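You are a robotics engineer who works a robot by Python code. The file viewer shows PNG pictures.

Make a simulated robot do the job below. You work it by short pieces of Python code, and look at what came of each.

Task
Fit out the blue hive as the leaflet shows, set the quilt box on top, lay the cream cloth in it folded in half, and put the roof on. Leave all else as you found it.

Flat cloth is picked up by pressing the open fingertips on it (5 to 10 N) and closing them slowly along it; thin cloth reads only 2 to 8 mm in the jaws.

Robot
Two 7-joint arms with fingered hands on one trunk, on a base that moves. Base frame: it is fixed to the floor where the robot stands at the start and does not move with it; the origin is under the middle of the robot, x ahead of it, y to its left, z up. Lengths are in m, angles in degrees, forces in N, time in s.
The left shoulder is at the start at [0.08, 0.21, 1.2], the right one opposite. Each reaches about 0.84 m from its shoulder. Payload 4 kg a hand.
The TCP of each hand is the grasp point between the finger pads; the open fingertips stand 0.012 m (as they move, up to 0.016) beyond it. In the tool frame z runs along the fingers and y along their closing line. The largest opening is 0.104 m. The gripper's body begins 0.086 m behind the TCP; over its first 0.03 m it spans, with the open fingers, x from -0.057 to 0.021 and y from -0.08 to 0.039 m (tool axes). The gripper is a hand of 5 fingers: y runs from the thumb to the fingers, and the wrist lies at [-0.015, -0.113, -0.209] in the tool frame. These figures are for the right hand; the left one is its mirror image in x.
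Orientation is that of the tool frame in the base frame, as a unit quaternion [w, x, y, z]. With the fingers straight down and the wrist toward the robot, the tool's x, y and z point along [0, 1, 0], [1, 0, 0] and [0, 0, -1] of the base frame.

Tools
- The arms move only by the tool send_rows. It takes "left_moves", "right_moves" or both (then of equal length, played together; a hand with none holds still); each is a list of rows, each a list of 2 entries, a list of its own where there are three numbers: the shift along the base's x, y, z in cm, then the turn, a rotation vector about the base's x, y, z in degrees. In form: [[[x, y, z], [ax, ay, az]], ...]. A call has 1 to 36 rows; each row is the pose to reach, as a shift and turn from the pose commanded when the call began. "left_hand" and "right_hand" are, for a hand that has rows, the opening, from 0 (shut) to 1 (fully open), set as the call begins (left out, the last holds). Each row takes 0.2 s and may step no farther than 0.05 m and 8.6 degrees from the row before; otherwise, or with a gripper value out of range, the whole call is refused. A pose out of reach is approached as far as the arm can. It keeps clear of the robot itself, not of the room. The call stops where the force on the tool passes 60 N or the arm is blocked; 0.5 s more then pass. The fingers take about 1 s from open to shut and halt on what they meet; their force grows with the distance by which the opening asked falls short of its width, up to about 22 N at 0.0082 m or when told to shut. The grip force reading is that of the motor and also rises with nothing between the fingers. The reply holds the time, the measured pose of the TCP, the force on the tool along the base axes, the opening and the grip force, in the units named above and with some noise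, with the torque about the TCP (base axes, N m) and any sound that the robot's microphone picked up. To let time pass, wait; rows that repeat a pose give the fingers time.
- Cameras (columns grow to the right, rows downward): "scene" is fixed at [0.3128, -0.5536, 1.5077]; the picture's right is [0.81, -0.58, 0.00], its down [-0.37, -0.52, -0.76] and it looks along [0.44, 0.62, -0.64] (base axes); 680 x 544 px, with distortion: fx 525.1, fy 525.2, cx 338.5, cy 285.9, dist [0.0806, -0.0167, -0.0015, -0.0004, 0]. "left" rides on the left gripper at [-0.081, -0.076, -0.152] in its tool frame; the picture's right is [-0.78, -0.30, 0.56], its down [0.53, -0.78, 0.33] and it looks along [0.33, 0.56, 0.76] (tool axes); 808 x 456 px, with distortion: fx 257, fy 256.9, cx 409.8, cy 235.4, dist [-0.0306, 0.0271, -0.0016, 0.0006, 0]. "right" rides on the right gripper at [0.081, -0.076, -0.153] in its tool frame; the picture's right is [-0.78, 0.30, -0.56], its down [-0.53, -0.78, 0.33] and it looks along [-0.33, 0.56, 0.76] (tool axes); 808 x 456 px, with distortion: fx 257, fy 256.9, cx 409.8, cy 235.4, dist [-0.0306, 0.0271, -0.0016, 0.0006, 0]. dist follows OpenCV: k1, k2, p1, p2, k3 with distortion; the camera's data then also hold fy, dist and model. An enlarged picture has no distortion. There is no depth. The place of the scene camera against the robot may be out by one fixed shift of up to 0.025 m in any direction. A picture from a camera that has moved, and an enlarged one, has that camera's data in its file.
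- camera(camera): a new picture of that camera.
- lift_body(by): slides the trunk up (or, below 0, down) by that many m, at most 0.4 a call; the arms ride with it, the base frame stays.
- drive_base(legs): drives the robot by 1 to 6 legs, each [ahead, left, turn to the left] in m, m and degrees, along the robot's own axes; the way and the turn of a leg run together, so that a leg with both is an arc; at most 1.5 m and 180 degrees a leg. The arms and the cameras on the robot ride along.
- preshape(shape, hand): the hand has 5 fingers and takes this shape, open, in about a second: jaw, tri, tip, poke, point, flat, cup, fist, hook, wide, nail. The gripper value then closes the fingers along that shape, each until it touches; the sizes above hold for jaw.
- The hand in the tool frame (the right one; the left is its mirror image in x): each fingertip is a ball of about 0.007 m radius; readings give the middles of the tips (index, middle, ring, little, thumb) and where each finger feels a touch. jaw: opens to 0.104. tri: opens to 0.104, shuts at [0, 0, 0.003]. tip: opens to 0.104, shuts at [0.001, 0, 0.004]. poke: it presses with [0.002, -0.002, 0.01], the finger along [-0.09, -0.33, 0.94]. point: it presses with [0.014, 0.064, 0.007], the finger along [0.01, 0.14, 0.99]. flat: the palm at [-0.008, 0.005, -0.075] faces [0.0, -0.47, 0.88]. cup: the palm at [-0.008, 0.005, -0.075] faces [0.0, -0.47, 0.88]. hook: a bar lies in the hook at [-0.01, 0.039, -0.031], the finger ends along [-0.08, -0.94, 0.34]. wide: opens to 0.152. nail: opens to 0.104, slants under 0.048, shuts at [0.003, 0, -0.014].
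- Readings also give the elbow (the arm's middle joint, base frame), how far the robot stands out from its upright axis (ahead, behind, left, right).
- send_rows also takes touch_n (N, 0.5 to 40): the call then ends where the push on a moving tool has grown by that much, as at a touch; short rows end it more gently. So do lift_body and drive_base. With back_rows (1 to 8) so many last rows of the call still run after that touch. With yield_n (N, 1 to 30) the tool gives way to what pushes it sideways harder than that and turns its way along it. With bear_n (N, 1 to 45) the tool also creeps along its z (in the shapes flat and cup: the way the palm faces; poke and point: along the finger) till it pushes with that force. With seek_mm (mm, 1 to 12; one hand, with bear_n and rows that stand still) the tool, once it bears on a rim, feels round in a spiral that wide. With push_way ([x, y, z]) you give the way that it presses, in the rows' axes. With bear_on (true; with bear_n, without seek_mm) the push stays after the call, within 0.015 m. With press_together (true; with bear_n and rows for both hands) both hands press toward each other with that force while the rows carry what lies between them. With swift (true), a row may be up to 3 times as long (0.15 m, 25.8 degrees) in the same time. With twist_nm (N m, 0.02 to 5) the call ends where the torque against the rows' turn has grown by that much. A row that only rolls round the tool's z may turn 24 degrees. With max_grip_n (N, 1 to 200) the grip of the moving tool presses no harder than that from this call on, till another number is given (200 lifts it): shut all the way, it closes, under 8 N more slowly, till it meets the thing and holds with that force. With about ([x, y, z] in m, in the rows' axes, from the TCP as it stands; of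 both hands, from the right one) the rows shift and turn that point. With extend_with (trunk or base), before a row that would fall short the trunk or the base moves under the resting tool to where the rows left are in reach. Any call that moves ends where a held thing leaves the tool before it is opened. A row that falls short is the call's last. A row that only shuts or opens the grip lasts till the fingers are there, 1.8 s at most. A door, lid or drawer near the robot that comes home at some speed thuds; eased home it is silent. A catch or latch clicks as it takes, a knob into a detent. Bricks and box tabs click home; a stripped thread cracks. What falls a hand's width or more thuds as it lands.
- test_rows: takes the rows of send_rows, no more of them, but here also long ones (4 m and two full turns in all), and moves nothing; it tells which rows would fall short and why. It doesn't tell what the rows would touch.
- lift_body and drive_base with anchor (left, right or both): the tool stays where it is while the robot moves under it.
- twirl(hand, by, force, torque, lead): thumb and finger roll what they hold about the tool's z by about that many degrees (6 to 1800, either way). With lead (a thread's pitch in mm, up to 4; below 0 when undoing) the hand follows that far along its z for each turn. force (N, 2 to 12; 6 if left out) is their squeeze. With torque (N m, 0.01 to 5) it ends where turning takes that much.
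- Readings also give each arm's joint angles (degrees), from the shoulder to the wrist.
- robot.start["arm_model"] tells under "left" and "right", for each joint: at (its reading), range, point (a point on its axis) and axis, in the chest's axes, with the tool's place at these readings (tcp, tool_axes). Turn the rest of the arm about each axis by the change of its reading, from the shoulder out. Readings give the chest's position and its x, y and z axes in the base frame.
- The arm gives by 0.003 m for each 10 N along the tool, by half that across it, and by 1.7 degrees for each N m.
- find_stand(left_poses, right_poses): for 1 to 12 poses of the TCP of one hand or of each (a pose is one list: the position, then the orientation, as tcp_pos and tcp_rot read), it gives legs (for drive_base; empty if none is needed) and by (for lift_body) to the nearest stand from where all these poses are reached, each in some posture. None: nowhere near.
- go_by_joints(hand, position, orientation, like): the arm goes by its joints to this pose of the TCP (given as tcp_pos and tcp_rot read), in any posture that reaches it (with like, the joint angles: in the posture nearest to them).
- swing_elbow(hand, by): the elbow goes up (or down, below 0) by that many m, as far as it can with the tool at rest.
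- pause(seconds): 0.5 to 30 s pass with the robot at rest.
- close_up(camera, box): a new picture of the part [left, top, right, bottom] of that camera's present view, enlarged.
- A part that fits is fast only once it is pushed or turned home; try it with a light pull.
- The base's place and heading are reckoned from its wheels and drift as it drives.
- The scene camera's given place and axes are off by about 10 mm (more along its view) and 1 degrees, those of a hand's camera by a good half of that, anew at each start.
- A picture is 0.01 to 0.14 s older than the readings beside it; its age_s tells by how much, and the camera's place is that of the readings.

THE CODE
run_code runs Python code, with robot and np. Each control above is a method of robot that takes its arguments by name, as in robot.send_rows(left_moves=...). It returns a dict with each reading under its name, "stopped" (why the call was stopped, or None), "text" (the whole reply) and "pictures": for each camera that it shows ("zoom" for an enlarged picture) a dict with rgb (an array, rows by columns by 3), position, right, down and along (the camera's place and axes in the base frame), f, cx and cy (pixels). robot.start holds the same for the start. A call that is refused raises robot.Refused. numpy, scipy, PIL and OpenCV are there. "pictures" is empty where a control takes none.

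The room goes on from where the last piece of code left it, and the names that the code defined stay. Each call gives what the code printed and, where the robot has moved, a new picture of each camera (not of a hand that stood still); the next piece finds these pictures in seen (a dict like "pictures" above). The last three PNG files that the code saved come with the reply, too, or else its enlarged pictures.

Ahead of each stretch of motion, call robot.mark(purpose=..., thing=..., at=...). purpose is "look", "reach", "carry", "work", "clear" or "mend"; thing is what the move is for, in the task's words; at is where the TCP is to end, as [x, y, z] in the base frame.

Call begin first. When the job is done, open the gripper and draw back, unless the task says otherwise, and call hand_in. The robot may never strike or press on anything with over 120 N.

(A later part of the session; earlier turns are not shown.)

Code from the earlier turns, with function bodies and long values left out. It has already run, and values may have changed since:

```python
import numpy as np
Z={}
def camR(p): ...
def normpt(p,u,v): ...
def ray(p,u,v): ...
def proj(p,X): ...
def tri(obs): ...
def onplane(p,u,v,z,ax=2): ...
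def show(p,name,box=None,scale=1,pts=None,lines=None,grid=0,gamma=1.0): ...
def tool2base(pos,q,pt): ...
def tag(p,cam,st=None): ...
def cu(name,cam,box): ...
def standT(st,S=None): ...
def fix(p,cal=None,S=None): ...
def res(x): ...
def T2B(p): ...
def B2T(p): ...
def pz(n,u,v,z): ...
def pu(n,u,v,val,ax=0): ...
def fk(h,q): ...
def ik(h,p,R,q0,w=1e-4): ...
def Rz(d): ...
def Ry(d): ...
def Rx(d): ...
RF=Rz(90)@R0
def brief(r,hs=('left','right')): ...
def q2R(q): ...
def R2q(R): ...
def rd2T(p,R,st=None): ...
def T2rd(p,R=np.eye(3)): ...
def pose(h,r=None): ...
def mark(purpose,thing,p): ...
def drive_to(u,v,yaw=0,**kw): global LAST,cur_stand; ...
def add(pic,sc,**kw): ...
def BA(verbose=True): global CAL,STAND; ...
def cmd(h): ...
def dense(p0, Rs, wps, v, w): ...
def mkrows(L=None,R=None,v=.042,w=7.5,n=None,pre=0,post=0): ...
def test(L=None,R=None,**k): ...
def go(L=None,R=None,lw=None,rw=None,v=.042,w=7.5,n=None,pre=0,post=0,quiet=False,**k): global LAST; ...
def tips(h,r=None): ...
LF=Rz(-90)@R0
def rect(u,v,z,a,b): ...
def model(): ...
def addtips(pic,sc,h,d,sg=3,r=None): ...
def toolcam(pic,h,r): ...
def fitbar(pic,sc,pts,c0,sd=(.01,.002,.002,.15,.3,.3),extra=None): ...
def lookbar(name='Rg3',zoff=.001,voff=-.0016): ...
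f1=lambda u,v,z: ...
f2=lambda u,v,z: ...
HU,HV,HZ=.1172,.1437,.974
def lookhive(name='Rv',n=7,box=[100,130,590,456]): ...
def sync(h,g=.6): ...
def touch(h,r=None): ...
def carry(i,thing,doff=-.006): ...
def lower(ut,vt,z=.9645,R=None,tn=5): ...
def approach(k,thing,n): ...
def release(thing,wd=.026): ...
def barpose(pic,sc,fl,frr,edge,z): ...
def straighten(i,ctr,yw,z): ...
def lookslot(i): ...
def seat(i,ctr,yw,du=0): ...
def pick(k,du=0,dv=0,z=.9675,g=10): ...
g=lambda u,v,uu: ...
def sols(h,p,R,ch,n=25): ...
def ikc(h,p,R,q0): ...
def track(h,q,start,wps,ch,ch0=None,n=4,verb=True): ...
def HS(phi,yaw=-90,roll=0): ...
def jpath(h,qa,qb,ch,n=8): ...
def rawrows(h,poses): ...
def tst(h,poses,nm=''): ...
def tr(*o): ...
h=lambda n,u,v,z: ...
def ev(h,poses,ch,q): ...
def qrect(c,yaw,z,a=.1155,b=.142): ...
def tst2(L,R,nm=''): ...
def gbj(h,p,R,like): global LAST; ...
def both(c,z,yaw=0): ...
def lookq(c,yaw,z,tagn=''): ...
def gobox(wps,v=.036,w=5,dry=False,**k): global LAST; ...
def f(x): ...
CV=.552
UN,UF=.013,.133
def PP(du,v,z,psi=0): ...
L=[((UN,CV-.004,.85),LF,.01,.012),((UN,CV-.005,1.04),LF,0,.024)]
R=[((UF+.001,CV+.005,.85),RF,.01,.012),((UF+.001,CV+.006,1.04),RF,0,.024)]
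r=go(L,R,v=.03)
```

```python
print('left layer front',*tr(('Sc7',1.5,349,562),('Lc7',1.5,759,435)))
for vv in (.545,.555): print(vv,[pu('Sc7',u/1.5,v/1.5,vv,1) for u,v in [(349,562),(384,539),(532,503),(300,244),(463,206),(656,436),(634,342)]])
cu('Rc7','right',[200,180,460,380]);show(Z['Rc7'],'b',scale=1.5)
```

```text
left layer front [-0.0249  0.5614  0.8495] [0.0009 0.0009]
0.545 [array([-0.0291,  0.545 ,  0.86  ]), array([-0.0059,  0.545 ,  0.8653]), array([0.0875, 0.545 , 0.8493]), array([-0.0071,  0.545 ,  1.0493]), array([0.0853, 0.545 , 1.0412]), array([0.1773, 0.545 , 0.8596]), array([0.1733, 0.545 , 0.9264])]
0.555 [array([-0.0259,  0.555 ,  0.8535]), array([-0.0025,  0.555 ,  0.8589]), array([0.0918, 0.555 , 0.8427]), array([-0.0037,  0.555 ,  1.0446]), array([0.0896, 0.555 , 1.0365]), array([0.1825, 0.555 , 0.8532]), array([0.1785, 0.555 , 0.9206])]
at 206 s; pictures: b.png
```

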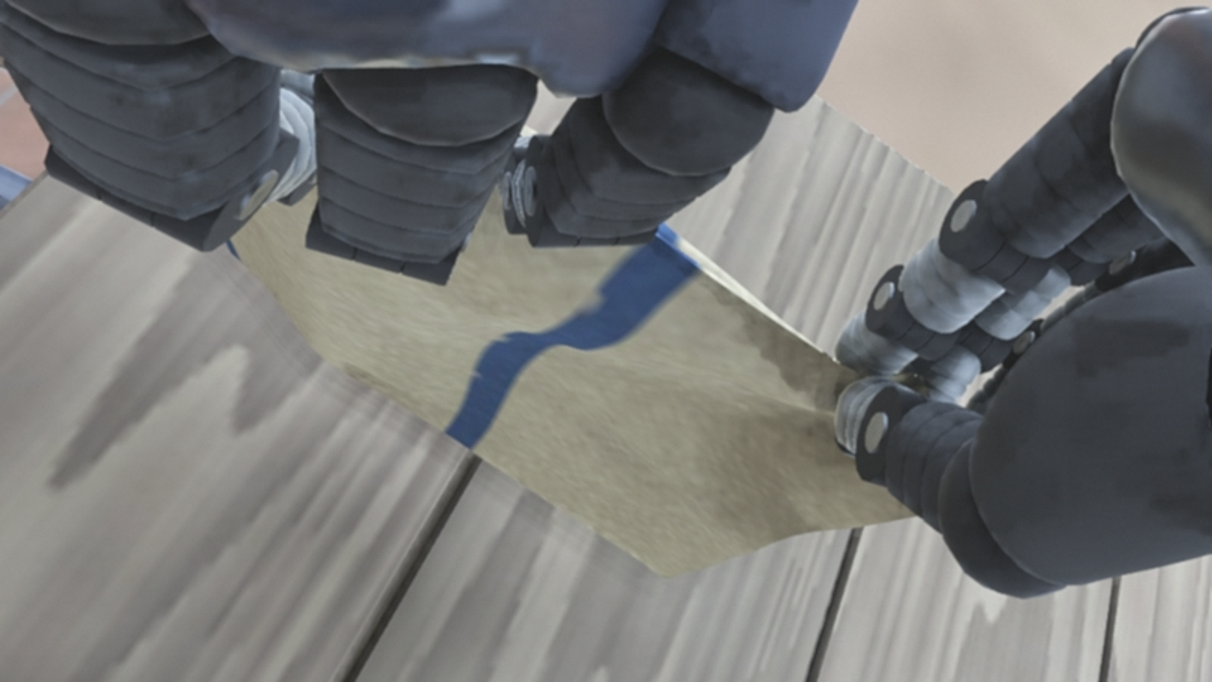

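```python
def CP(du,v,z,b=.04,sp=None):
    e=(b,) if sp is None else (b,sp)
    return ((UN+du+.0005,v-.005,z),LF)+e,((UF+du,v+.005,z),RF)+e
mark('carry','cream cloth',[UF+.041,.069,.998])
W=[CP(.01,.52,1.16,.06),CP(.035,.40,1.235,.05),CP(.041,.275,1.23,.02,.022),CP(.041,.256,1.205,0,.012)]
kw,_=mkrows([w[0] for w in W],[w[1] for w in W],v=.03);t=robot.test_rows(**kw)['text'];print(len(kw['left_moves']),t.split('\n')[0])
if 'every row is in reach' in t:
    r=go([w[0] for w in W],[w[1] for w in W],v=.03);sync('left',.6);sync('right',.6)
    cu('Lc8','left',[280,110,620,420]);show(Z['Lc8'],'a',scale=1.5)
    cu('Sc8','scene',[190,90,430,330]);show(Z['Sc8'],'c',scale=1.5)
```

```text
18 every row is in reach
t 211.0 stopped None
  left T [0.0535 0.2507 1.2046] F [ 0.8 -0.9  0.1] Tq [ 0.01 -0.02 -0.01] w 0.0 g 20.1 q [-3.2, 69.8, -80.9, 100.1, 65.1, -65.3, 10.1]
  right T [0.1743 0.2592 1.2046] F [-1.6  0.   0.9] Tq [0.   0.03 0.  ] w 0.0 g 20.5 q [57.8, 51.6, -62.8, 102.7, 86.1, -99.2, -53.0]
  > left joints allow a turn about the tool's z of: [80.0, -90.0]
  > right joints allow a turn about the tool's z of: [90.0, -150.0]
at 211 s; pictures: scene, right, left, a.png, c.png
```

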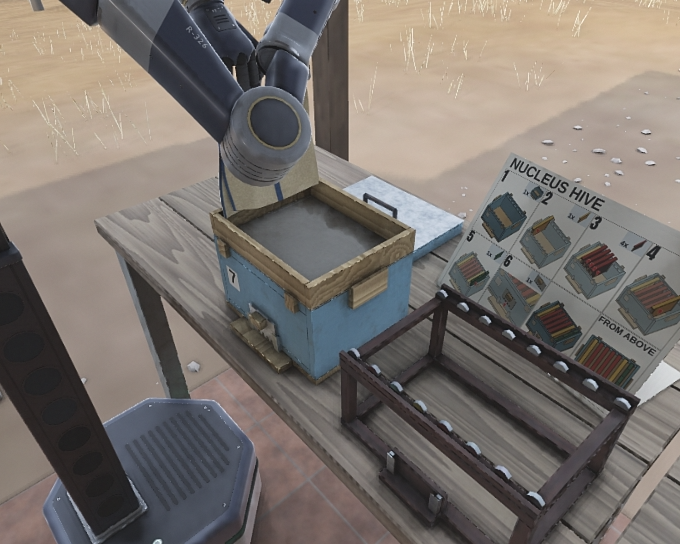

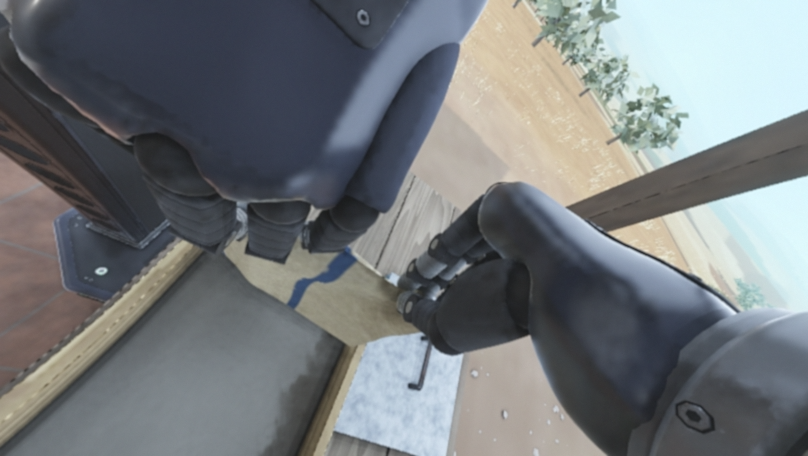

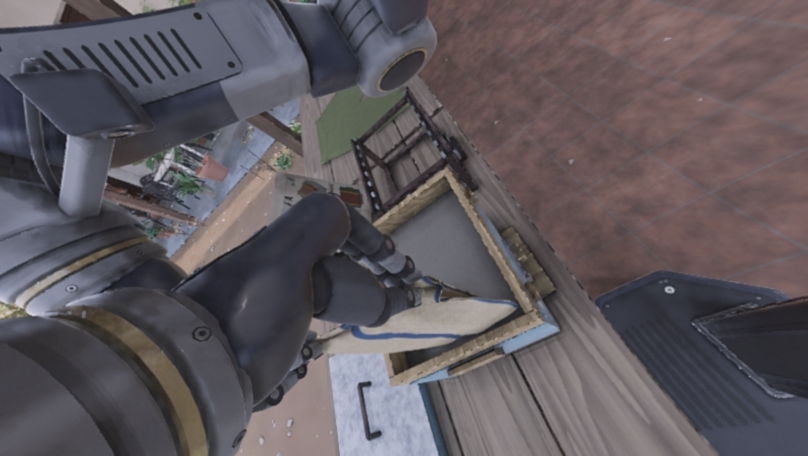

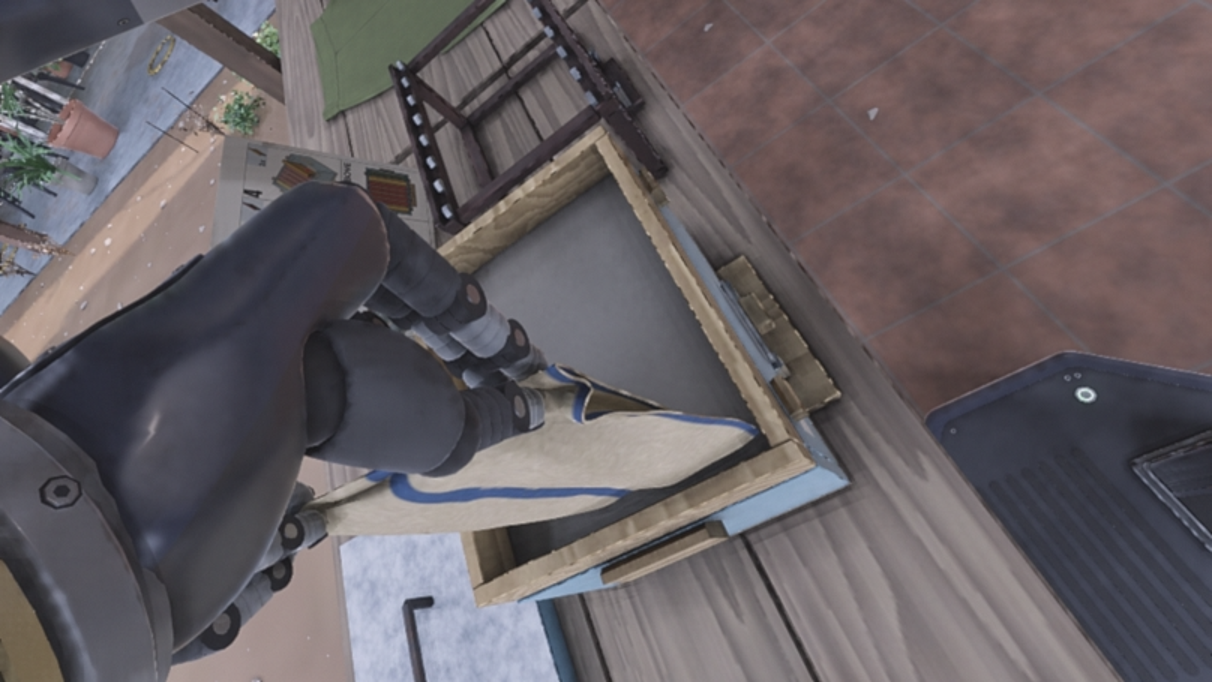

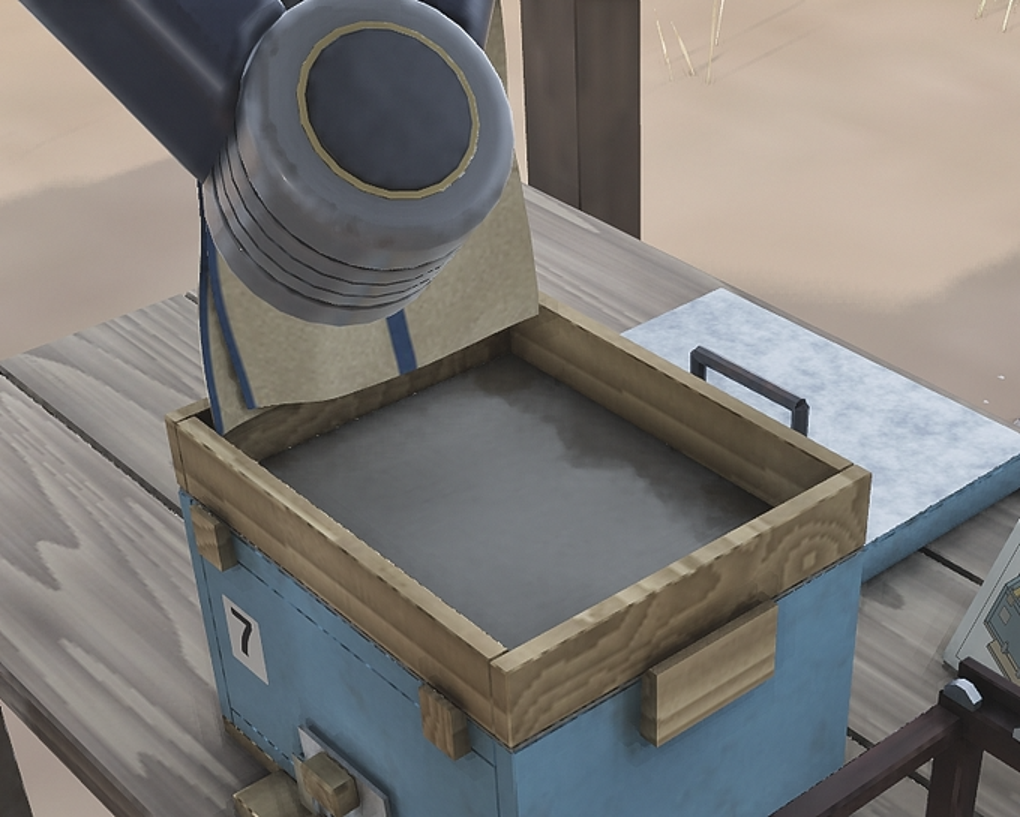

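```python
W=[CP(.040,.253,1.172,.01,.014),CP(.040,.225,1.152,.015,.014),CP(.040,.082,1.016,.015,.016),CP(.040,.064,1.0,0,.01)]
kw,_=mkrows([w[0] for w in W],[w[1] for w in W],v=.016);t=robot.test_rows(**kw)['text'];print(len(kw['left_moves']),t.split('\n')[0])
if 'every row is in reach' in t:
    r=go([w[0] for w in W],[w[1] for w in W],v=.016);sync('left',.6);sync('right',.6)
    cu('Lc9','left',[280,150,700,456]);show(Z['Lc9'],'a',scale=1.5)
    cu('Sc9','scene',[200,150,425,330]);show(Z['Sc9'],'c',scale=1.5)
```

```text
20 every row is in reach
t 215.9 stopped None
  left T [0.0513 0.0589 1.0009] F [ 0.6 -0.1  0.8] Tq [-0.   -0.02 -0.01] w 0.0 g 20.1 q [-50.8, 60.2, -74.2, 28.2, 73.5, -34.9, -18.1]
  right T [0.1713 0.0682 1.0015] F [-3.1  0.4  2.6] Tq [ 0.   -0.21  0.05] w 0.0 g 16.9 q [74.1, 44.0, -70.8, 63.1, 76.9, -93.4, -106.9]
  > right_touch: [-, -, -, [-0.0501, 0.0092, -0.0218], -]
  > left joints allow a turn about the tool's z of: [0.0, 0.0]
  > right joints allow a turn about the tool's z of: [90.0, -90.0]
at 216 s; pictures: scene, right, left, a.png, c.png
```

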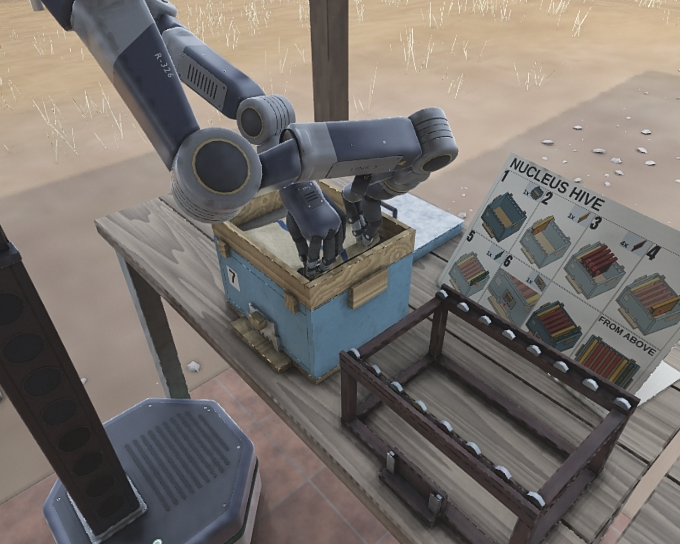

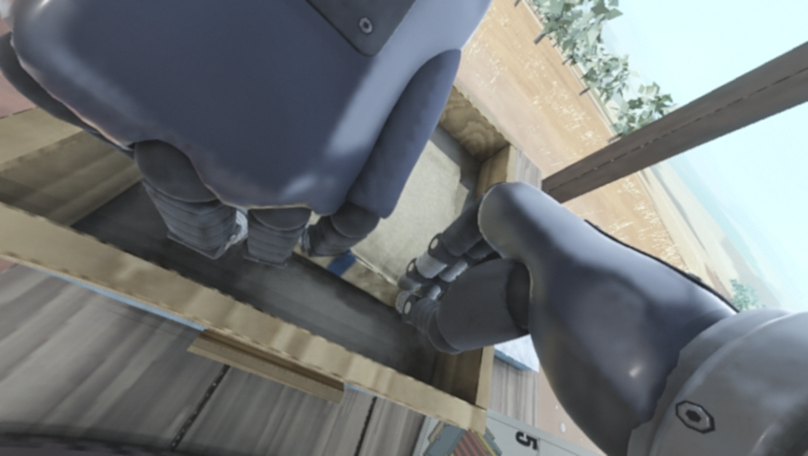

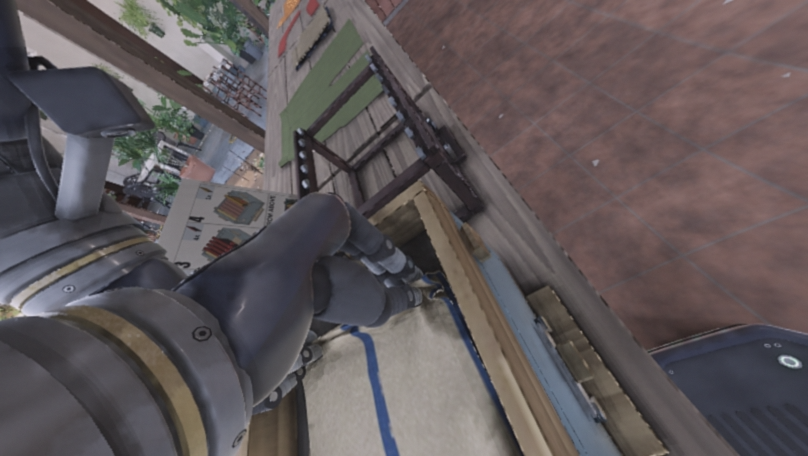

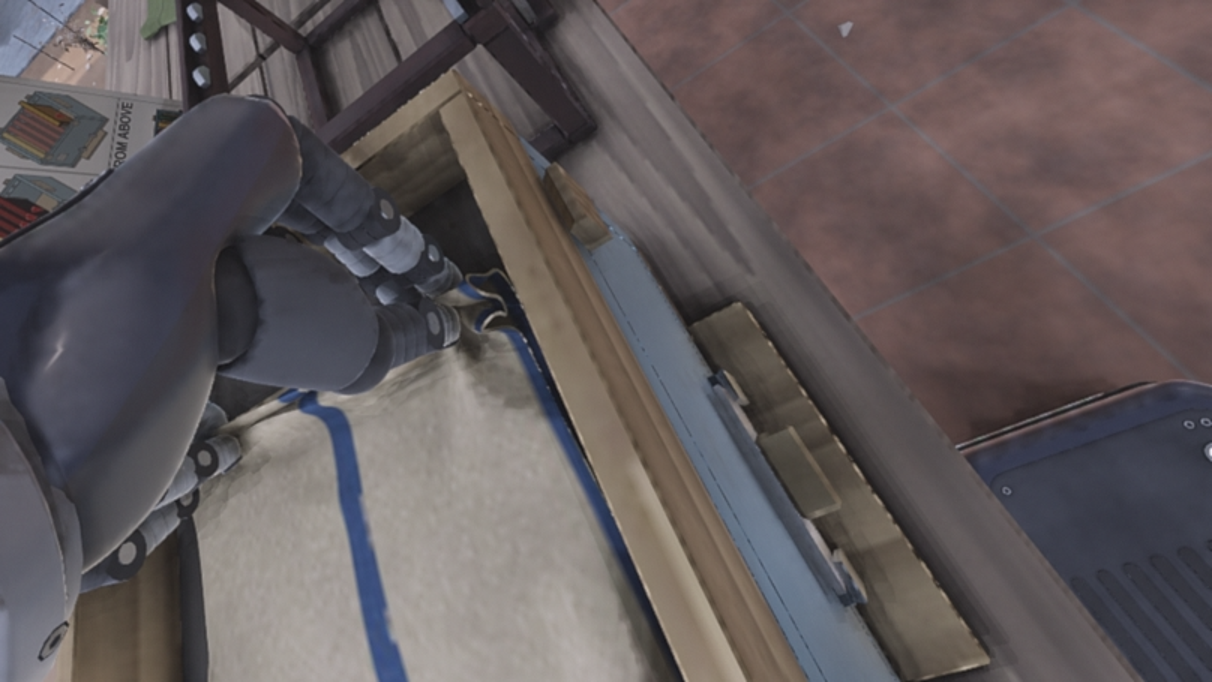

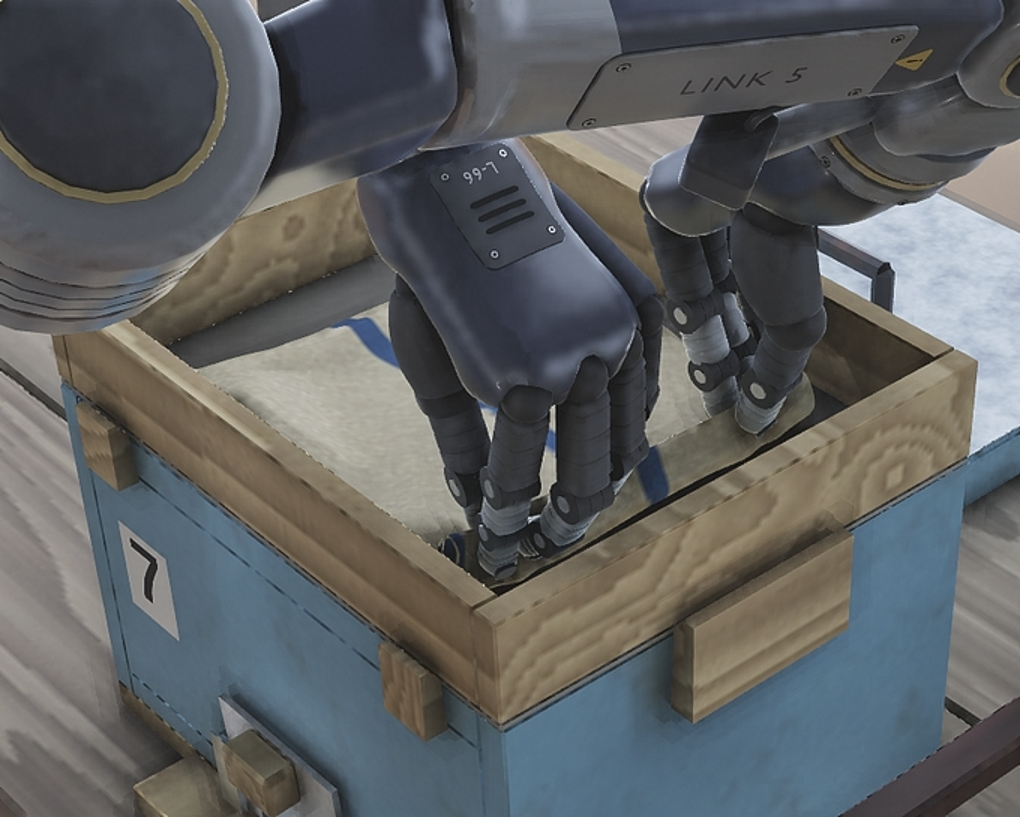

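```python
mark('clear','cream cloth',[UF+.035,.10,1.10])
pl,pr_=cmd('left')[0],cmd('right')[0]
r=go([(pl+[0,0,.004],LF)],[(pr_+[-.003,0,.004],RF)],n=4,lw=.032,rw=.032)
L=[(pl+[0,0,.045],LF,.02,.018),((.05,.16,1.10),LF,.05),((.03,.45,1.10),Ry(-15)@LF)]
R=[(pr_+[-.003,0,.045],RF,.02,.018),((.19,.09,1.10),RF,.04),((.25,.17,1.11),Rz(-30)@RF)]
kw,_=mkrows(L,R);t=robot.test_rows(**kw)['text'];print(len(kw['left_moves']),t.split('\n')[0])
if 'every row is in reach' in t:
    r=go(L,R);sync('left',.6);sync('right',.6)
cu('Sc10','scene',[200,150,425,330]);show(Z['Sc10'],'c',scale=1.5)
```

```text
t 219.1 stopped None
  left T [0.053  0.061  1.0038] F [-1.4 10.2  1.4] Tq [-0.23 -0.06  0.05] w 0.0319 g 0.1 q [-49.9, 60.1, -74.7, 29.7, 72.4, -35.1, -16.7]
  right T [0.169  0.0675 1.0029] F [-0.   0.7  0.5] Tq [ 0.04 -0.01  0.  ] w 0.0327 g 0.1 q [74.5, 44.0, -70.7, 63.4, 76.7, -94.0, -106.4]
  > left_touch: [-, [0.0109, 0.0509, -0.0194], -, -, -]
  > left joints allow a turn about the tool's z of: [0.0, 0.0]
  > right joints allow a turn about the tool's z of: [90.0, -90.0]
14 every row is in reach
t 223.0 stopped None
  left T [0.0309 0.4495 1.0996] F [ 0.6  1.1 -0.4] Tq [-0.01  0.01  0.01] w 0.0321 g 0.0 q [48.3, 64.0, -126.9, 129.7, 27.4, -46.2, 6.4]
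  right T [0.2522 0.1699 1.1074] F [ 1.  -0.1 -0.1] Tq [ 0.02 -0.    0.01] w 0.0327 g 0.1 q [65.7, 42.8, -63.9, 86.3, 69.8, -83.5, -54.7]
  > left joints allow a turn about the tool's z of: [250.0, -110.0]
  > right joints allow a turn about the tool's z of: [130.0, -140.0]
at 223 s; pictures: scene, right, left, c.png
```

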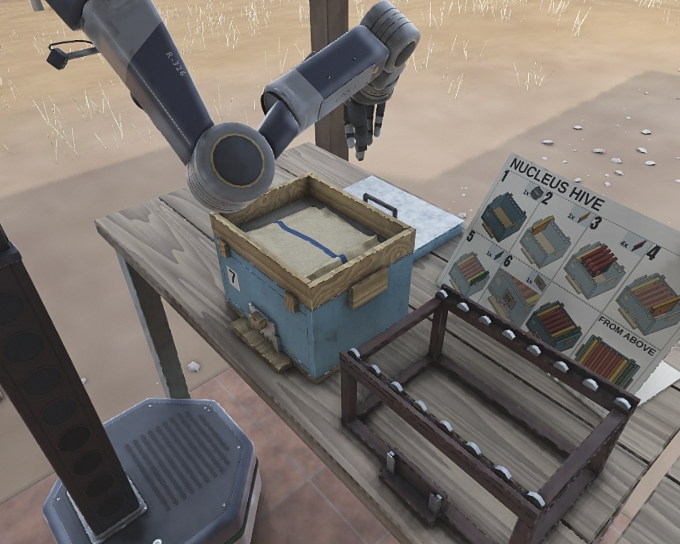

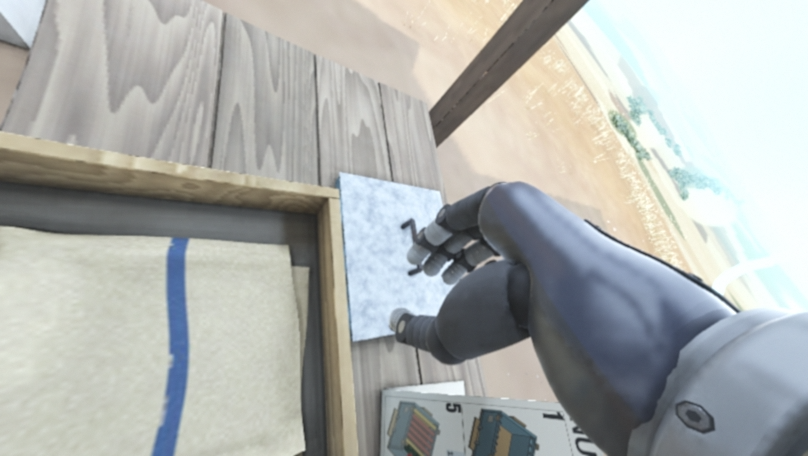

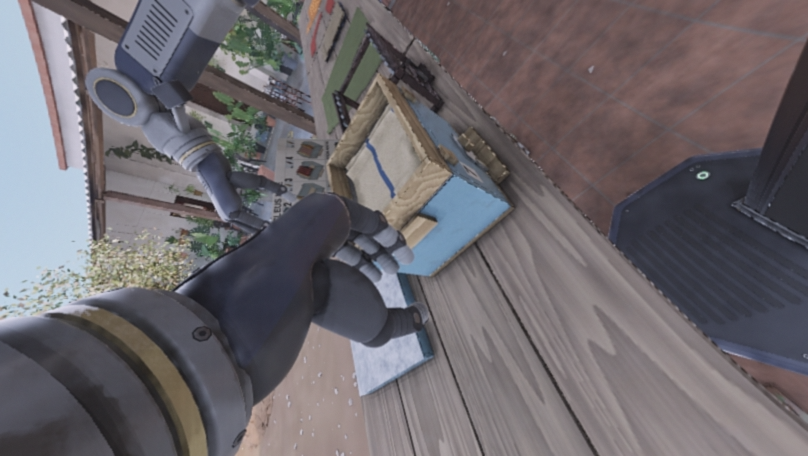

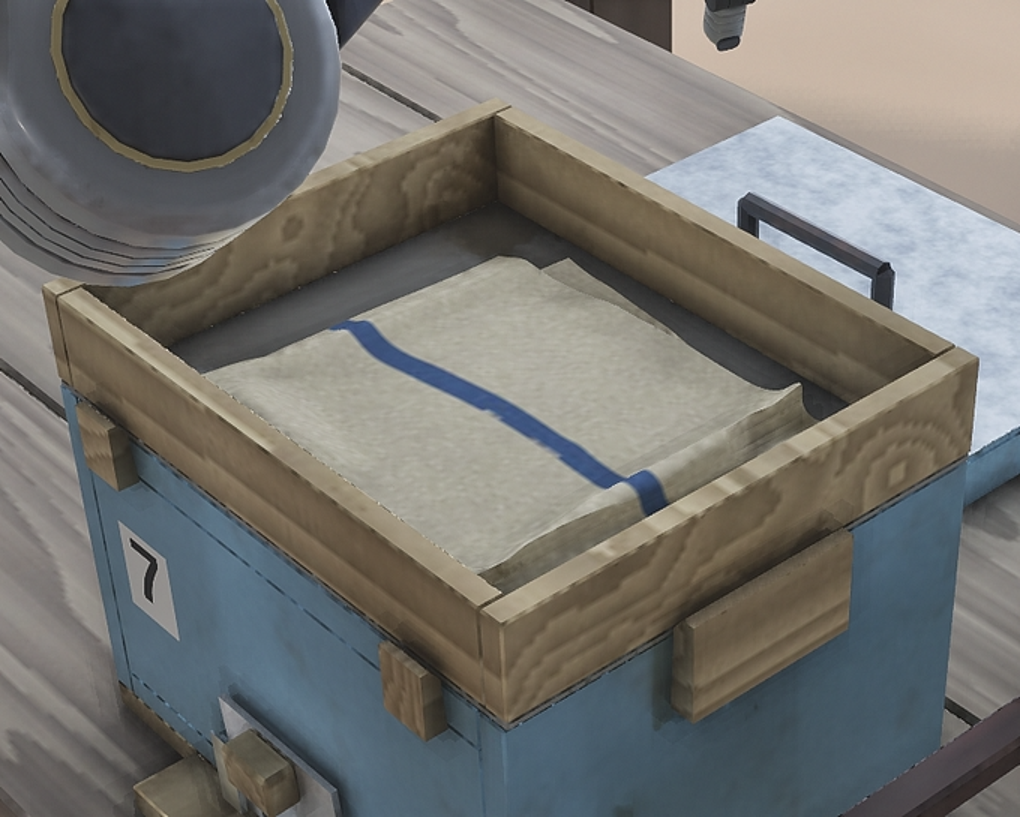

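```python
show(fix(Z['Sc10']),'a',scale=1.2,lines=[qrect([HU,HV],0,HZ+.0465,.1162,.143),qrect([HU,HV],0,HZ,.1162,.143)])
cu('Lc10','left',[320,70,470,230]);show(Z['Lc10'],'b',scale=2,box=[170,0,640,455],gamma=.8)
cu('Sc11','scene',[290,205,400,295]);show(Z['Sc11'],'c',scale=1.5)
zf=.984
print('ends',[h('Sc10',u,v,zf)[:2] for u,v in [(500,256),(567,259),(340,324),(205,374)]])
for z in (.99,.995,1.0): print('ridge',z,h('Sc10',797,383,z)[:2],h('Sc10',645,472,z)[:2],h('Sc10',490,568,z)[:2])
```

```text
ends [array([0.1874, 0.2308]), array([0.2071, 0.2092]), array([0.1043, 0.2341]), array([0.042 , 0.2411])]
ridge 0.99 [0.2069 0.068 ] [0.1231 0.0643] [0.0434 0.0586]
ridge 0.995 [0.2017 0.0628] [0.1186 0.0592] [0.0396 0.0535]
ridge 1.0 [0.1964 0.0577] [0.1141 0.0541] [0.0359 0.0484]
at 223 s; pictures: a.png, b.png, c.png
```

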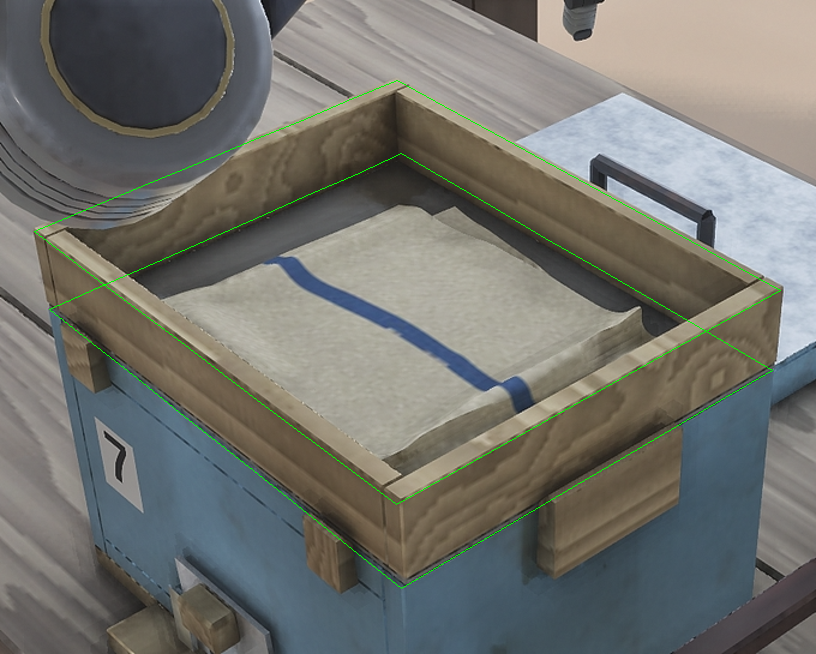

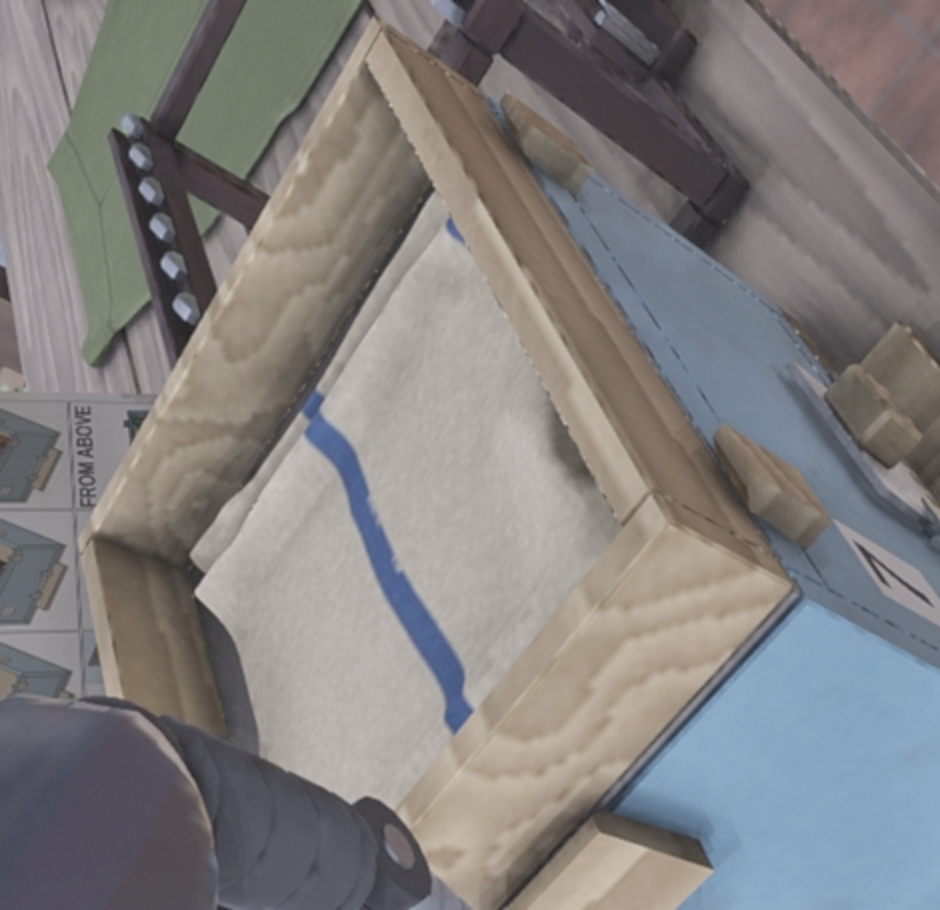

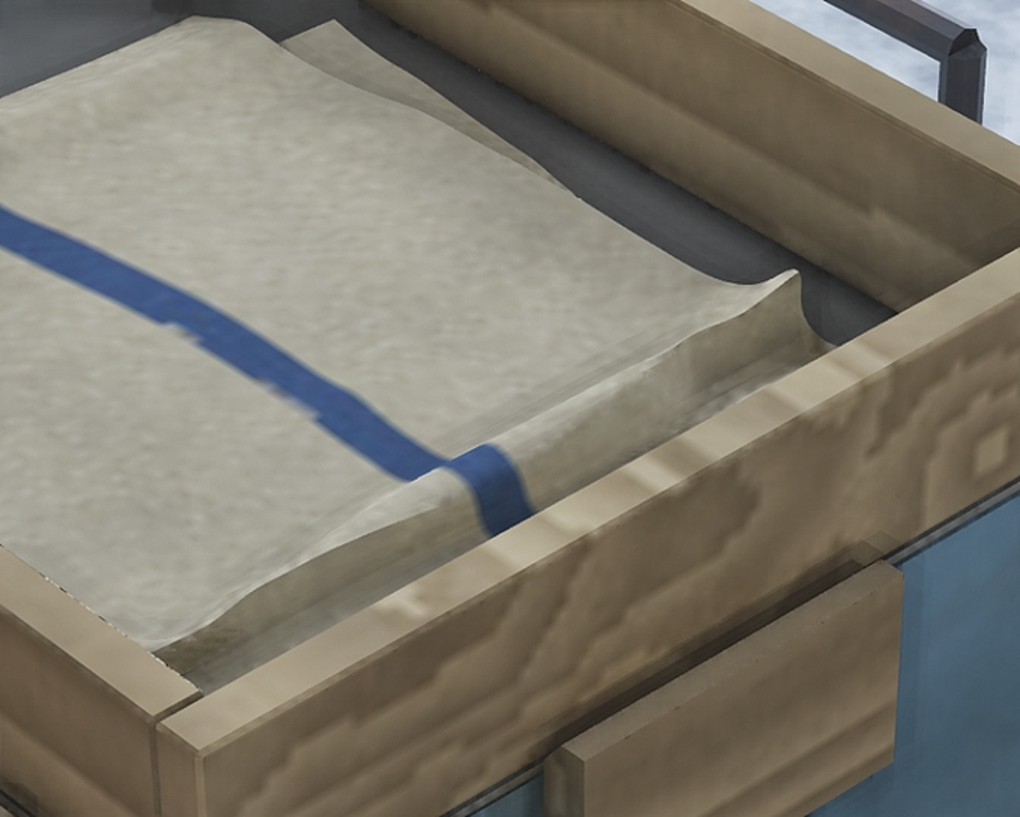

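```python
cu('Rc10','right',[0,150,360,456]);show(Z['Rc10'],'a',scale=1.5)
cu('Rc11','right',[230,200,360,456]);show(Z['Rc11'],'b',scale=2,box=[200,0,620,455])
```

```text
at 223 s; pictures: a.png, b.png
```

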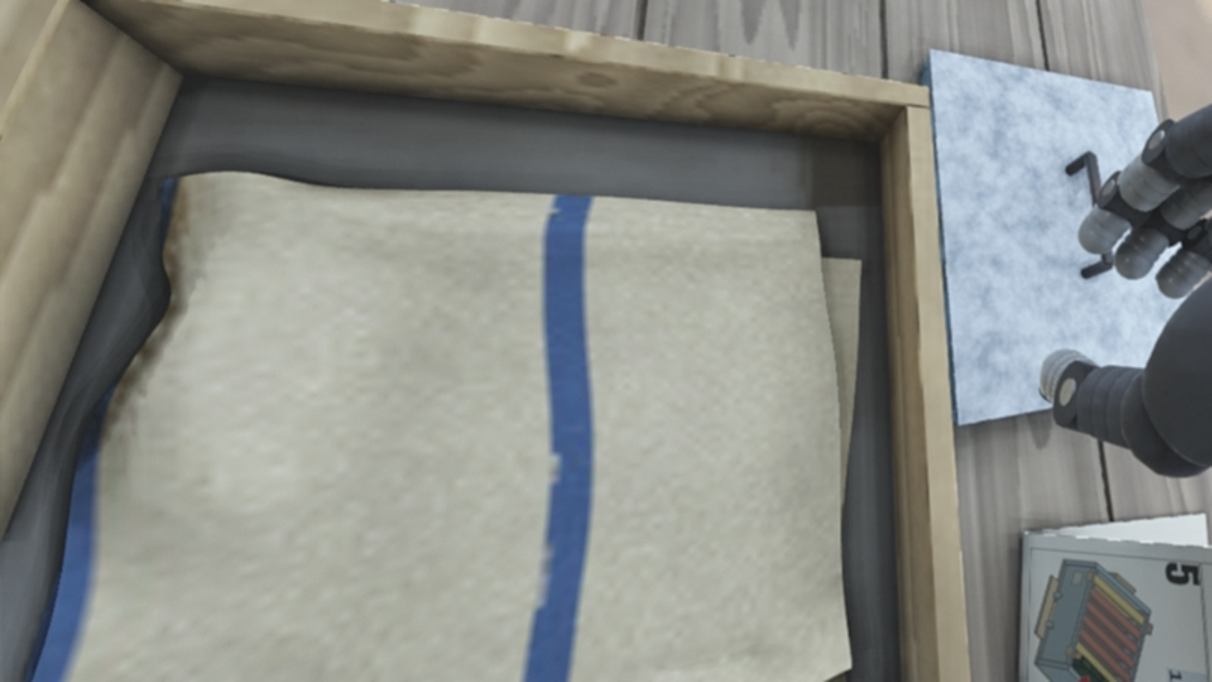

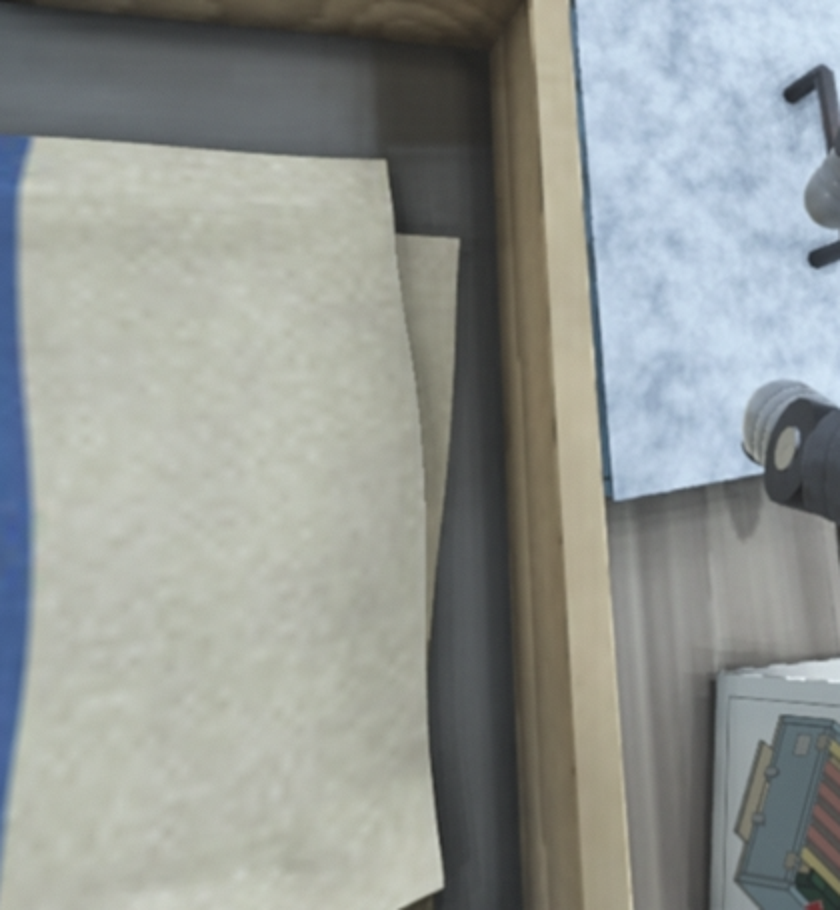

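```python
print('top far',*tr(('Rc10',1.5,816,211),('Sc10',1.5,500,256)))
print('bot far',*tr(('Rc10',1.5,861,260),('Sc10',1.5,567,259)))
print('ridge far',*tr(('Rc10',1.5,851,668),('Sc10',1.5,797,383)))
print('top stripe end',*tr(('Rc10',1.5,575,196),('Sc10',1.5,340,324)))
print('top near',h('Rc10',163,182,.982),'edge',[h('Rc10',u,v,.986)[:2] for u,v in [(170,290),(95,430),(35,680)]])
L10=lambda u,v,z:pz('Lc10',170+u/2,v/2,z)
print('ridge far L',L10(196,593,.998),'fold far',L10(190,553,.984),L10(190,553,.99),'fold stripe',L10(318,393,.984),L10(318,393,.99),'fold near',L10(438,192,.984))
print('floor corner',h('Rc10',182,76,.9794),h('Rc10',880,143,.9794))
```

```text
top far [0.1924 0.2394 0.9782] [0.0012 0.0012]
bot far [0.2118 0.216  0.979 ] [0.0006 0.0006]
ridge far [0.202  0.0628 0.995 ] [0.0003 0.0003]
top stripe end [0.1072 0.2407 0.98  ] [0.0012 0.0012]
top near [0.0162 0.2395 0.982 ] edge [array([0.026 , 0.2067]), array([0.0226, 0.1709]), array([0.0274, 0.1166])]
ridge far L [0.2021 0.0605 0.998 ] fold far [0.2174 0.0077 0.984 ] [0.2099 0.0204 0.99  ] fold stripe [0.1193 0.0273 0.984 ] [0.1142 0.0396 0.99  ] fold near [0.0344 0.0216 0.984 ]
floor corner [0.0108 0.2752 0.9794] [0.2214 0.2783 0.9794]
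at 223 s; pictures: none, as the robot has not moved
```

```python
mark('mend','cream cloth',[.161,.061,.994])
R=[((.175,.075,1.07),Rz(-4)@RF,.04),((.161,.0615,1.035),RF,.015),((.161,.0615,1.006),RF,0,.015)]
r=go(R=R,rw=.027);sync('right',.7)
r=go(R=[((.161,.0615,.992),RF)],v=.005,touch_n=2)
print(tips('right'))
cu('Rc12','right',[300,110,560,400]);show(Z['Rc12'],'a',scale=1.5)
cu('Sc12','scene',[200,150,425,330]);show(Z['Sc12'],'c',scale=1.5)
```

```text
t 225.9 stopped None
  right T [0.1594 0.0609 1.0056] F [ 0.6  0.1 -0.9] Tq [0.01 0.02 0.02] w 0.0298 g 0.1 q [76.9, 43.5, -70.8, 64.7, 76.3, -95.3, -107.1]
  > right joints allow a turn about the tool's z of: [160.0, -100.0]
t 227.0 stopped None
  right T [0.1602 0.0613 0.9918] F [0.1 0.1 0.7] Tq [ 0.03 -0.03  0.  ] w 0.0298 g 6.6 q [76.1, 42.8, -71.0, 62.8, 75.5, -93.8, -108.9]
  > right joints allow a turn about the tool's z of: [170.0, -90.0]
[[0.154  0.0822 0.9884]
 [0.1707 0.0825 0.9889]
 [0.1888 0.0826 0.992 ]
 [0.2024 0.0839 1.0034]
 [0.1605 0.0392 0.9901]]
at 227 s; pictures: scene, right, a.png, c.png
```

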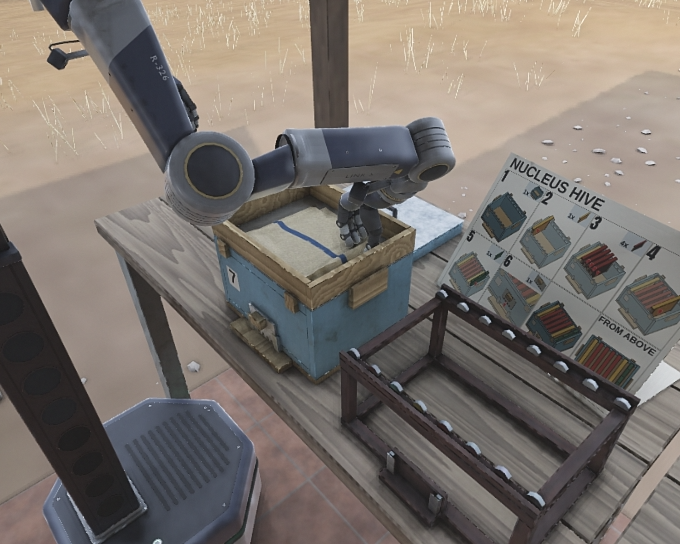

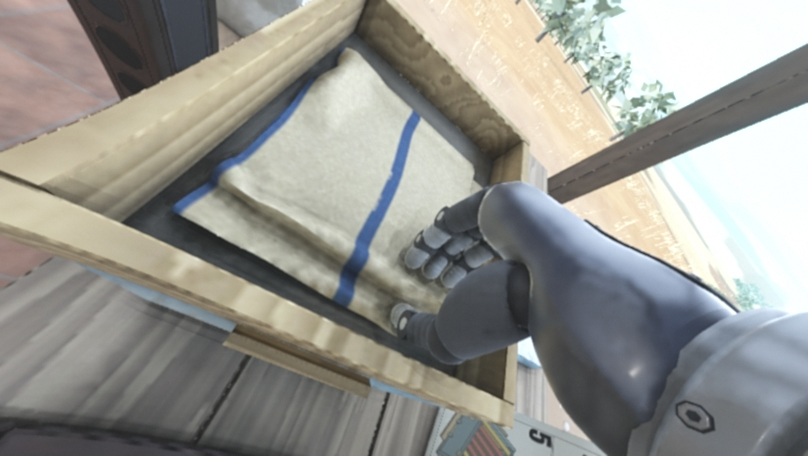

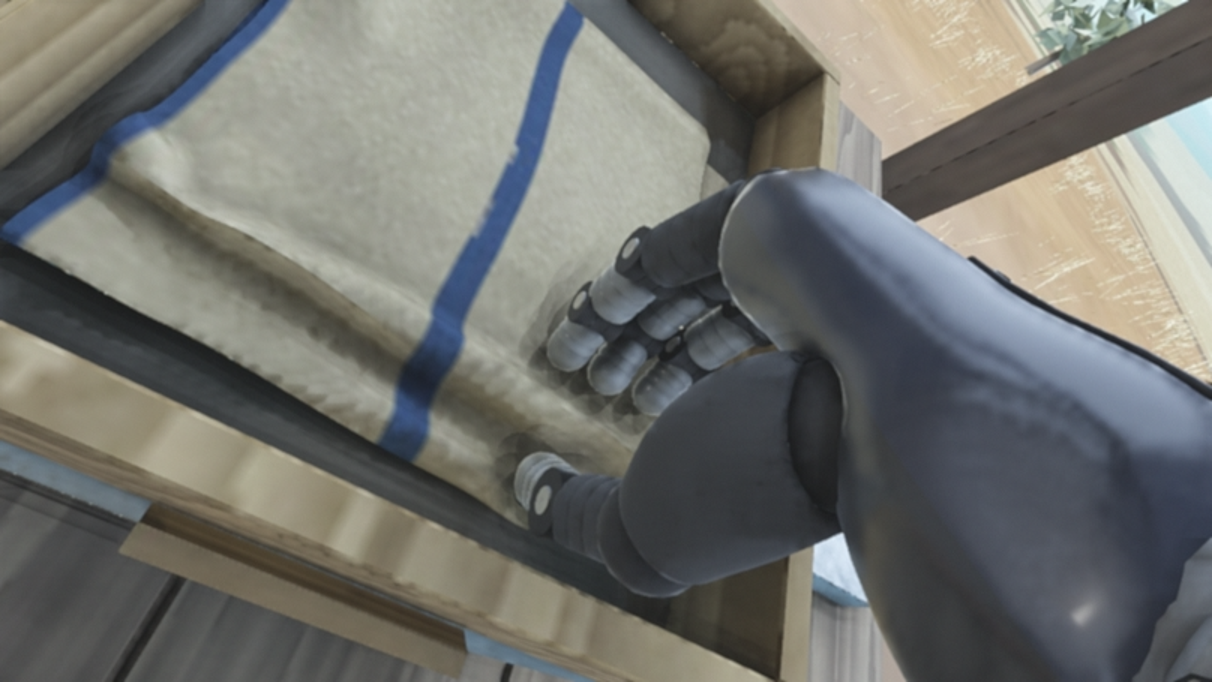

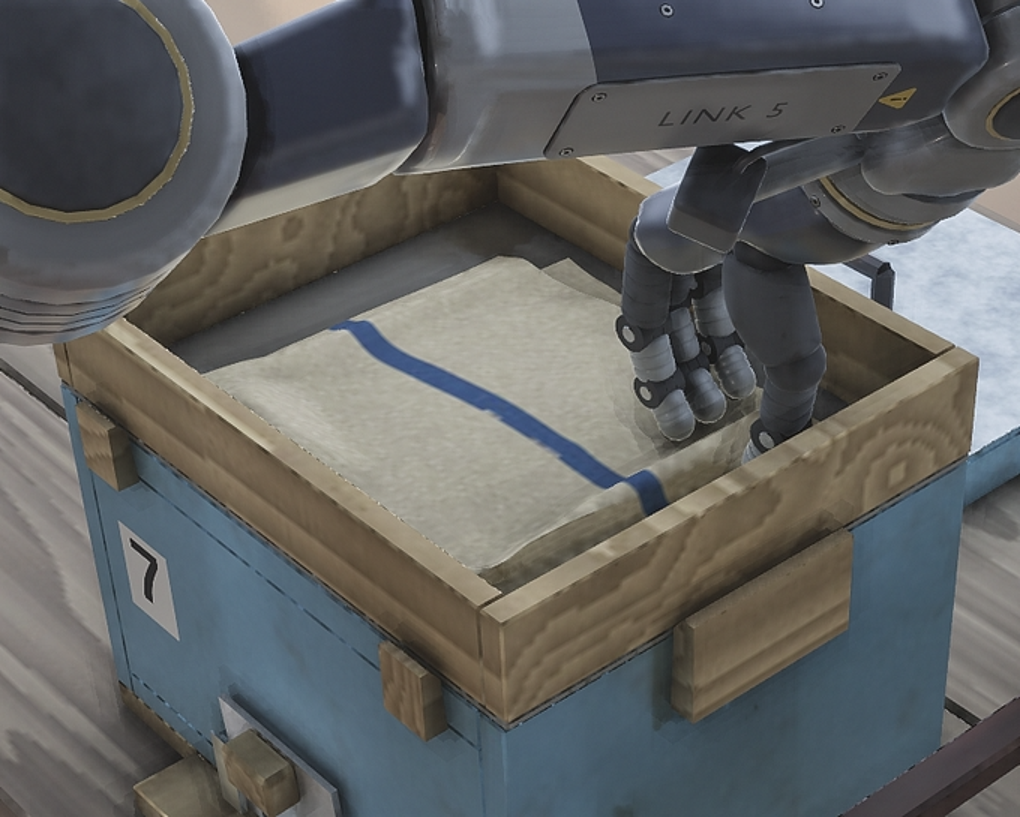

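```python
p=cmd('right')[0]
r=go(R=[(p,RF)],n=5,rw=0,max_grip_n=12)
r=go(R=[(p+[0,-.002,.012],RF)],v=.006)
cu('Rc13','right',[160,30,560,380]);show(Z['Rc13'],'a',scale=1.5)
cu('Sc13','scene',[200,150,425,330]);show(Z['Sc13'],'c',scale=1.5)
```

```text
t 228.5 stopped None
  right T [0.1602 0.0613 0.992 ] F [-0.2 -0.2  0. ] Tq [ 0.03  0.04 -0.03] w 0.013 g 12.0 q [76.1, 42.8, -71.0, 62.8, 75.5, -93.8, -108.9]
  > right joints allow a turn about the tool's z of: [170.0, -90.0]
t 229.7 stopped None
  right T [0.1613 0.0595 1.0035] F [-0.5  1.1  0. ] Tq [-0.   -0.02 -0.01] w 0.0046 g 12.1 q [76.4, 43.5, -70.4, 64.2, 75.9, -95.2, -107.8]
  > right joints allow a turn about the tool's z of: [160.0, -90.0]
at 230 s; pictures: scene, right, a.png, c.png
```

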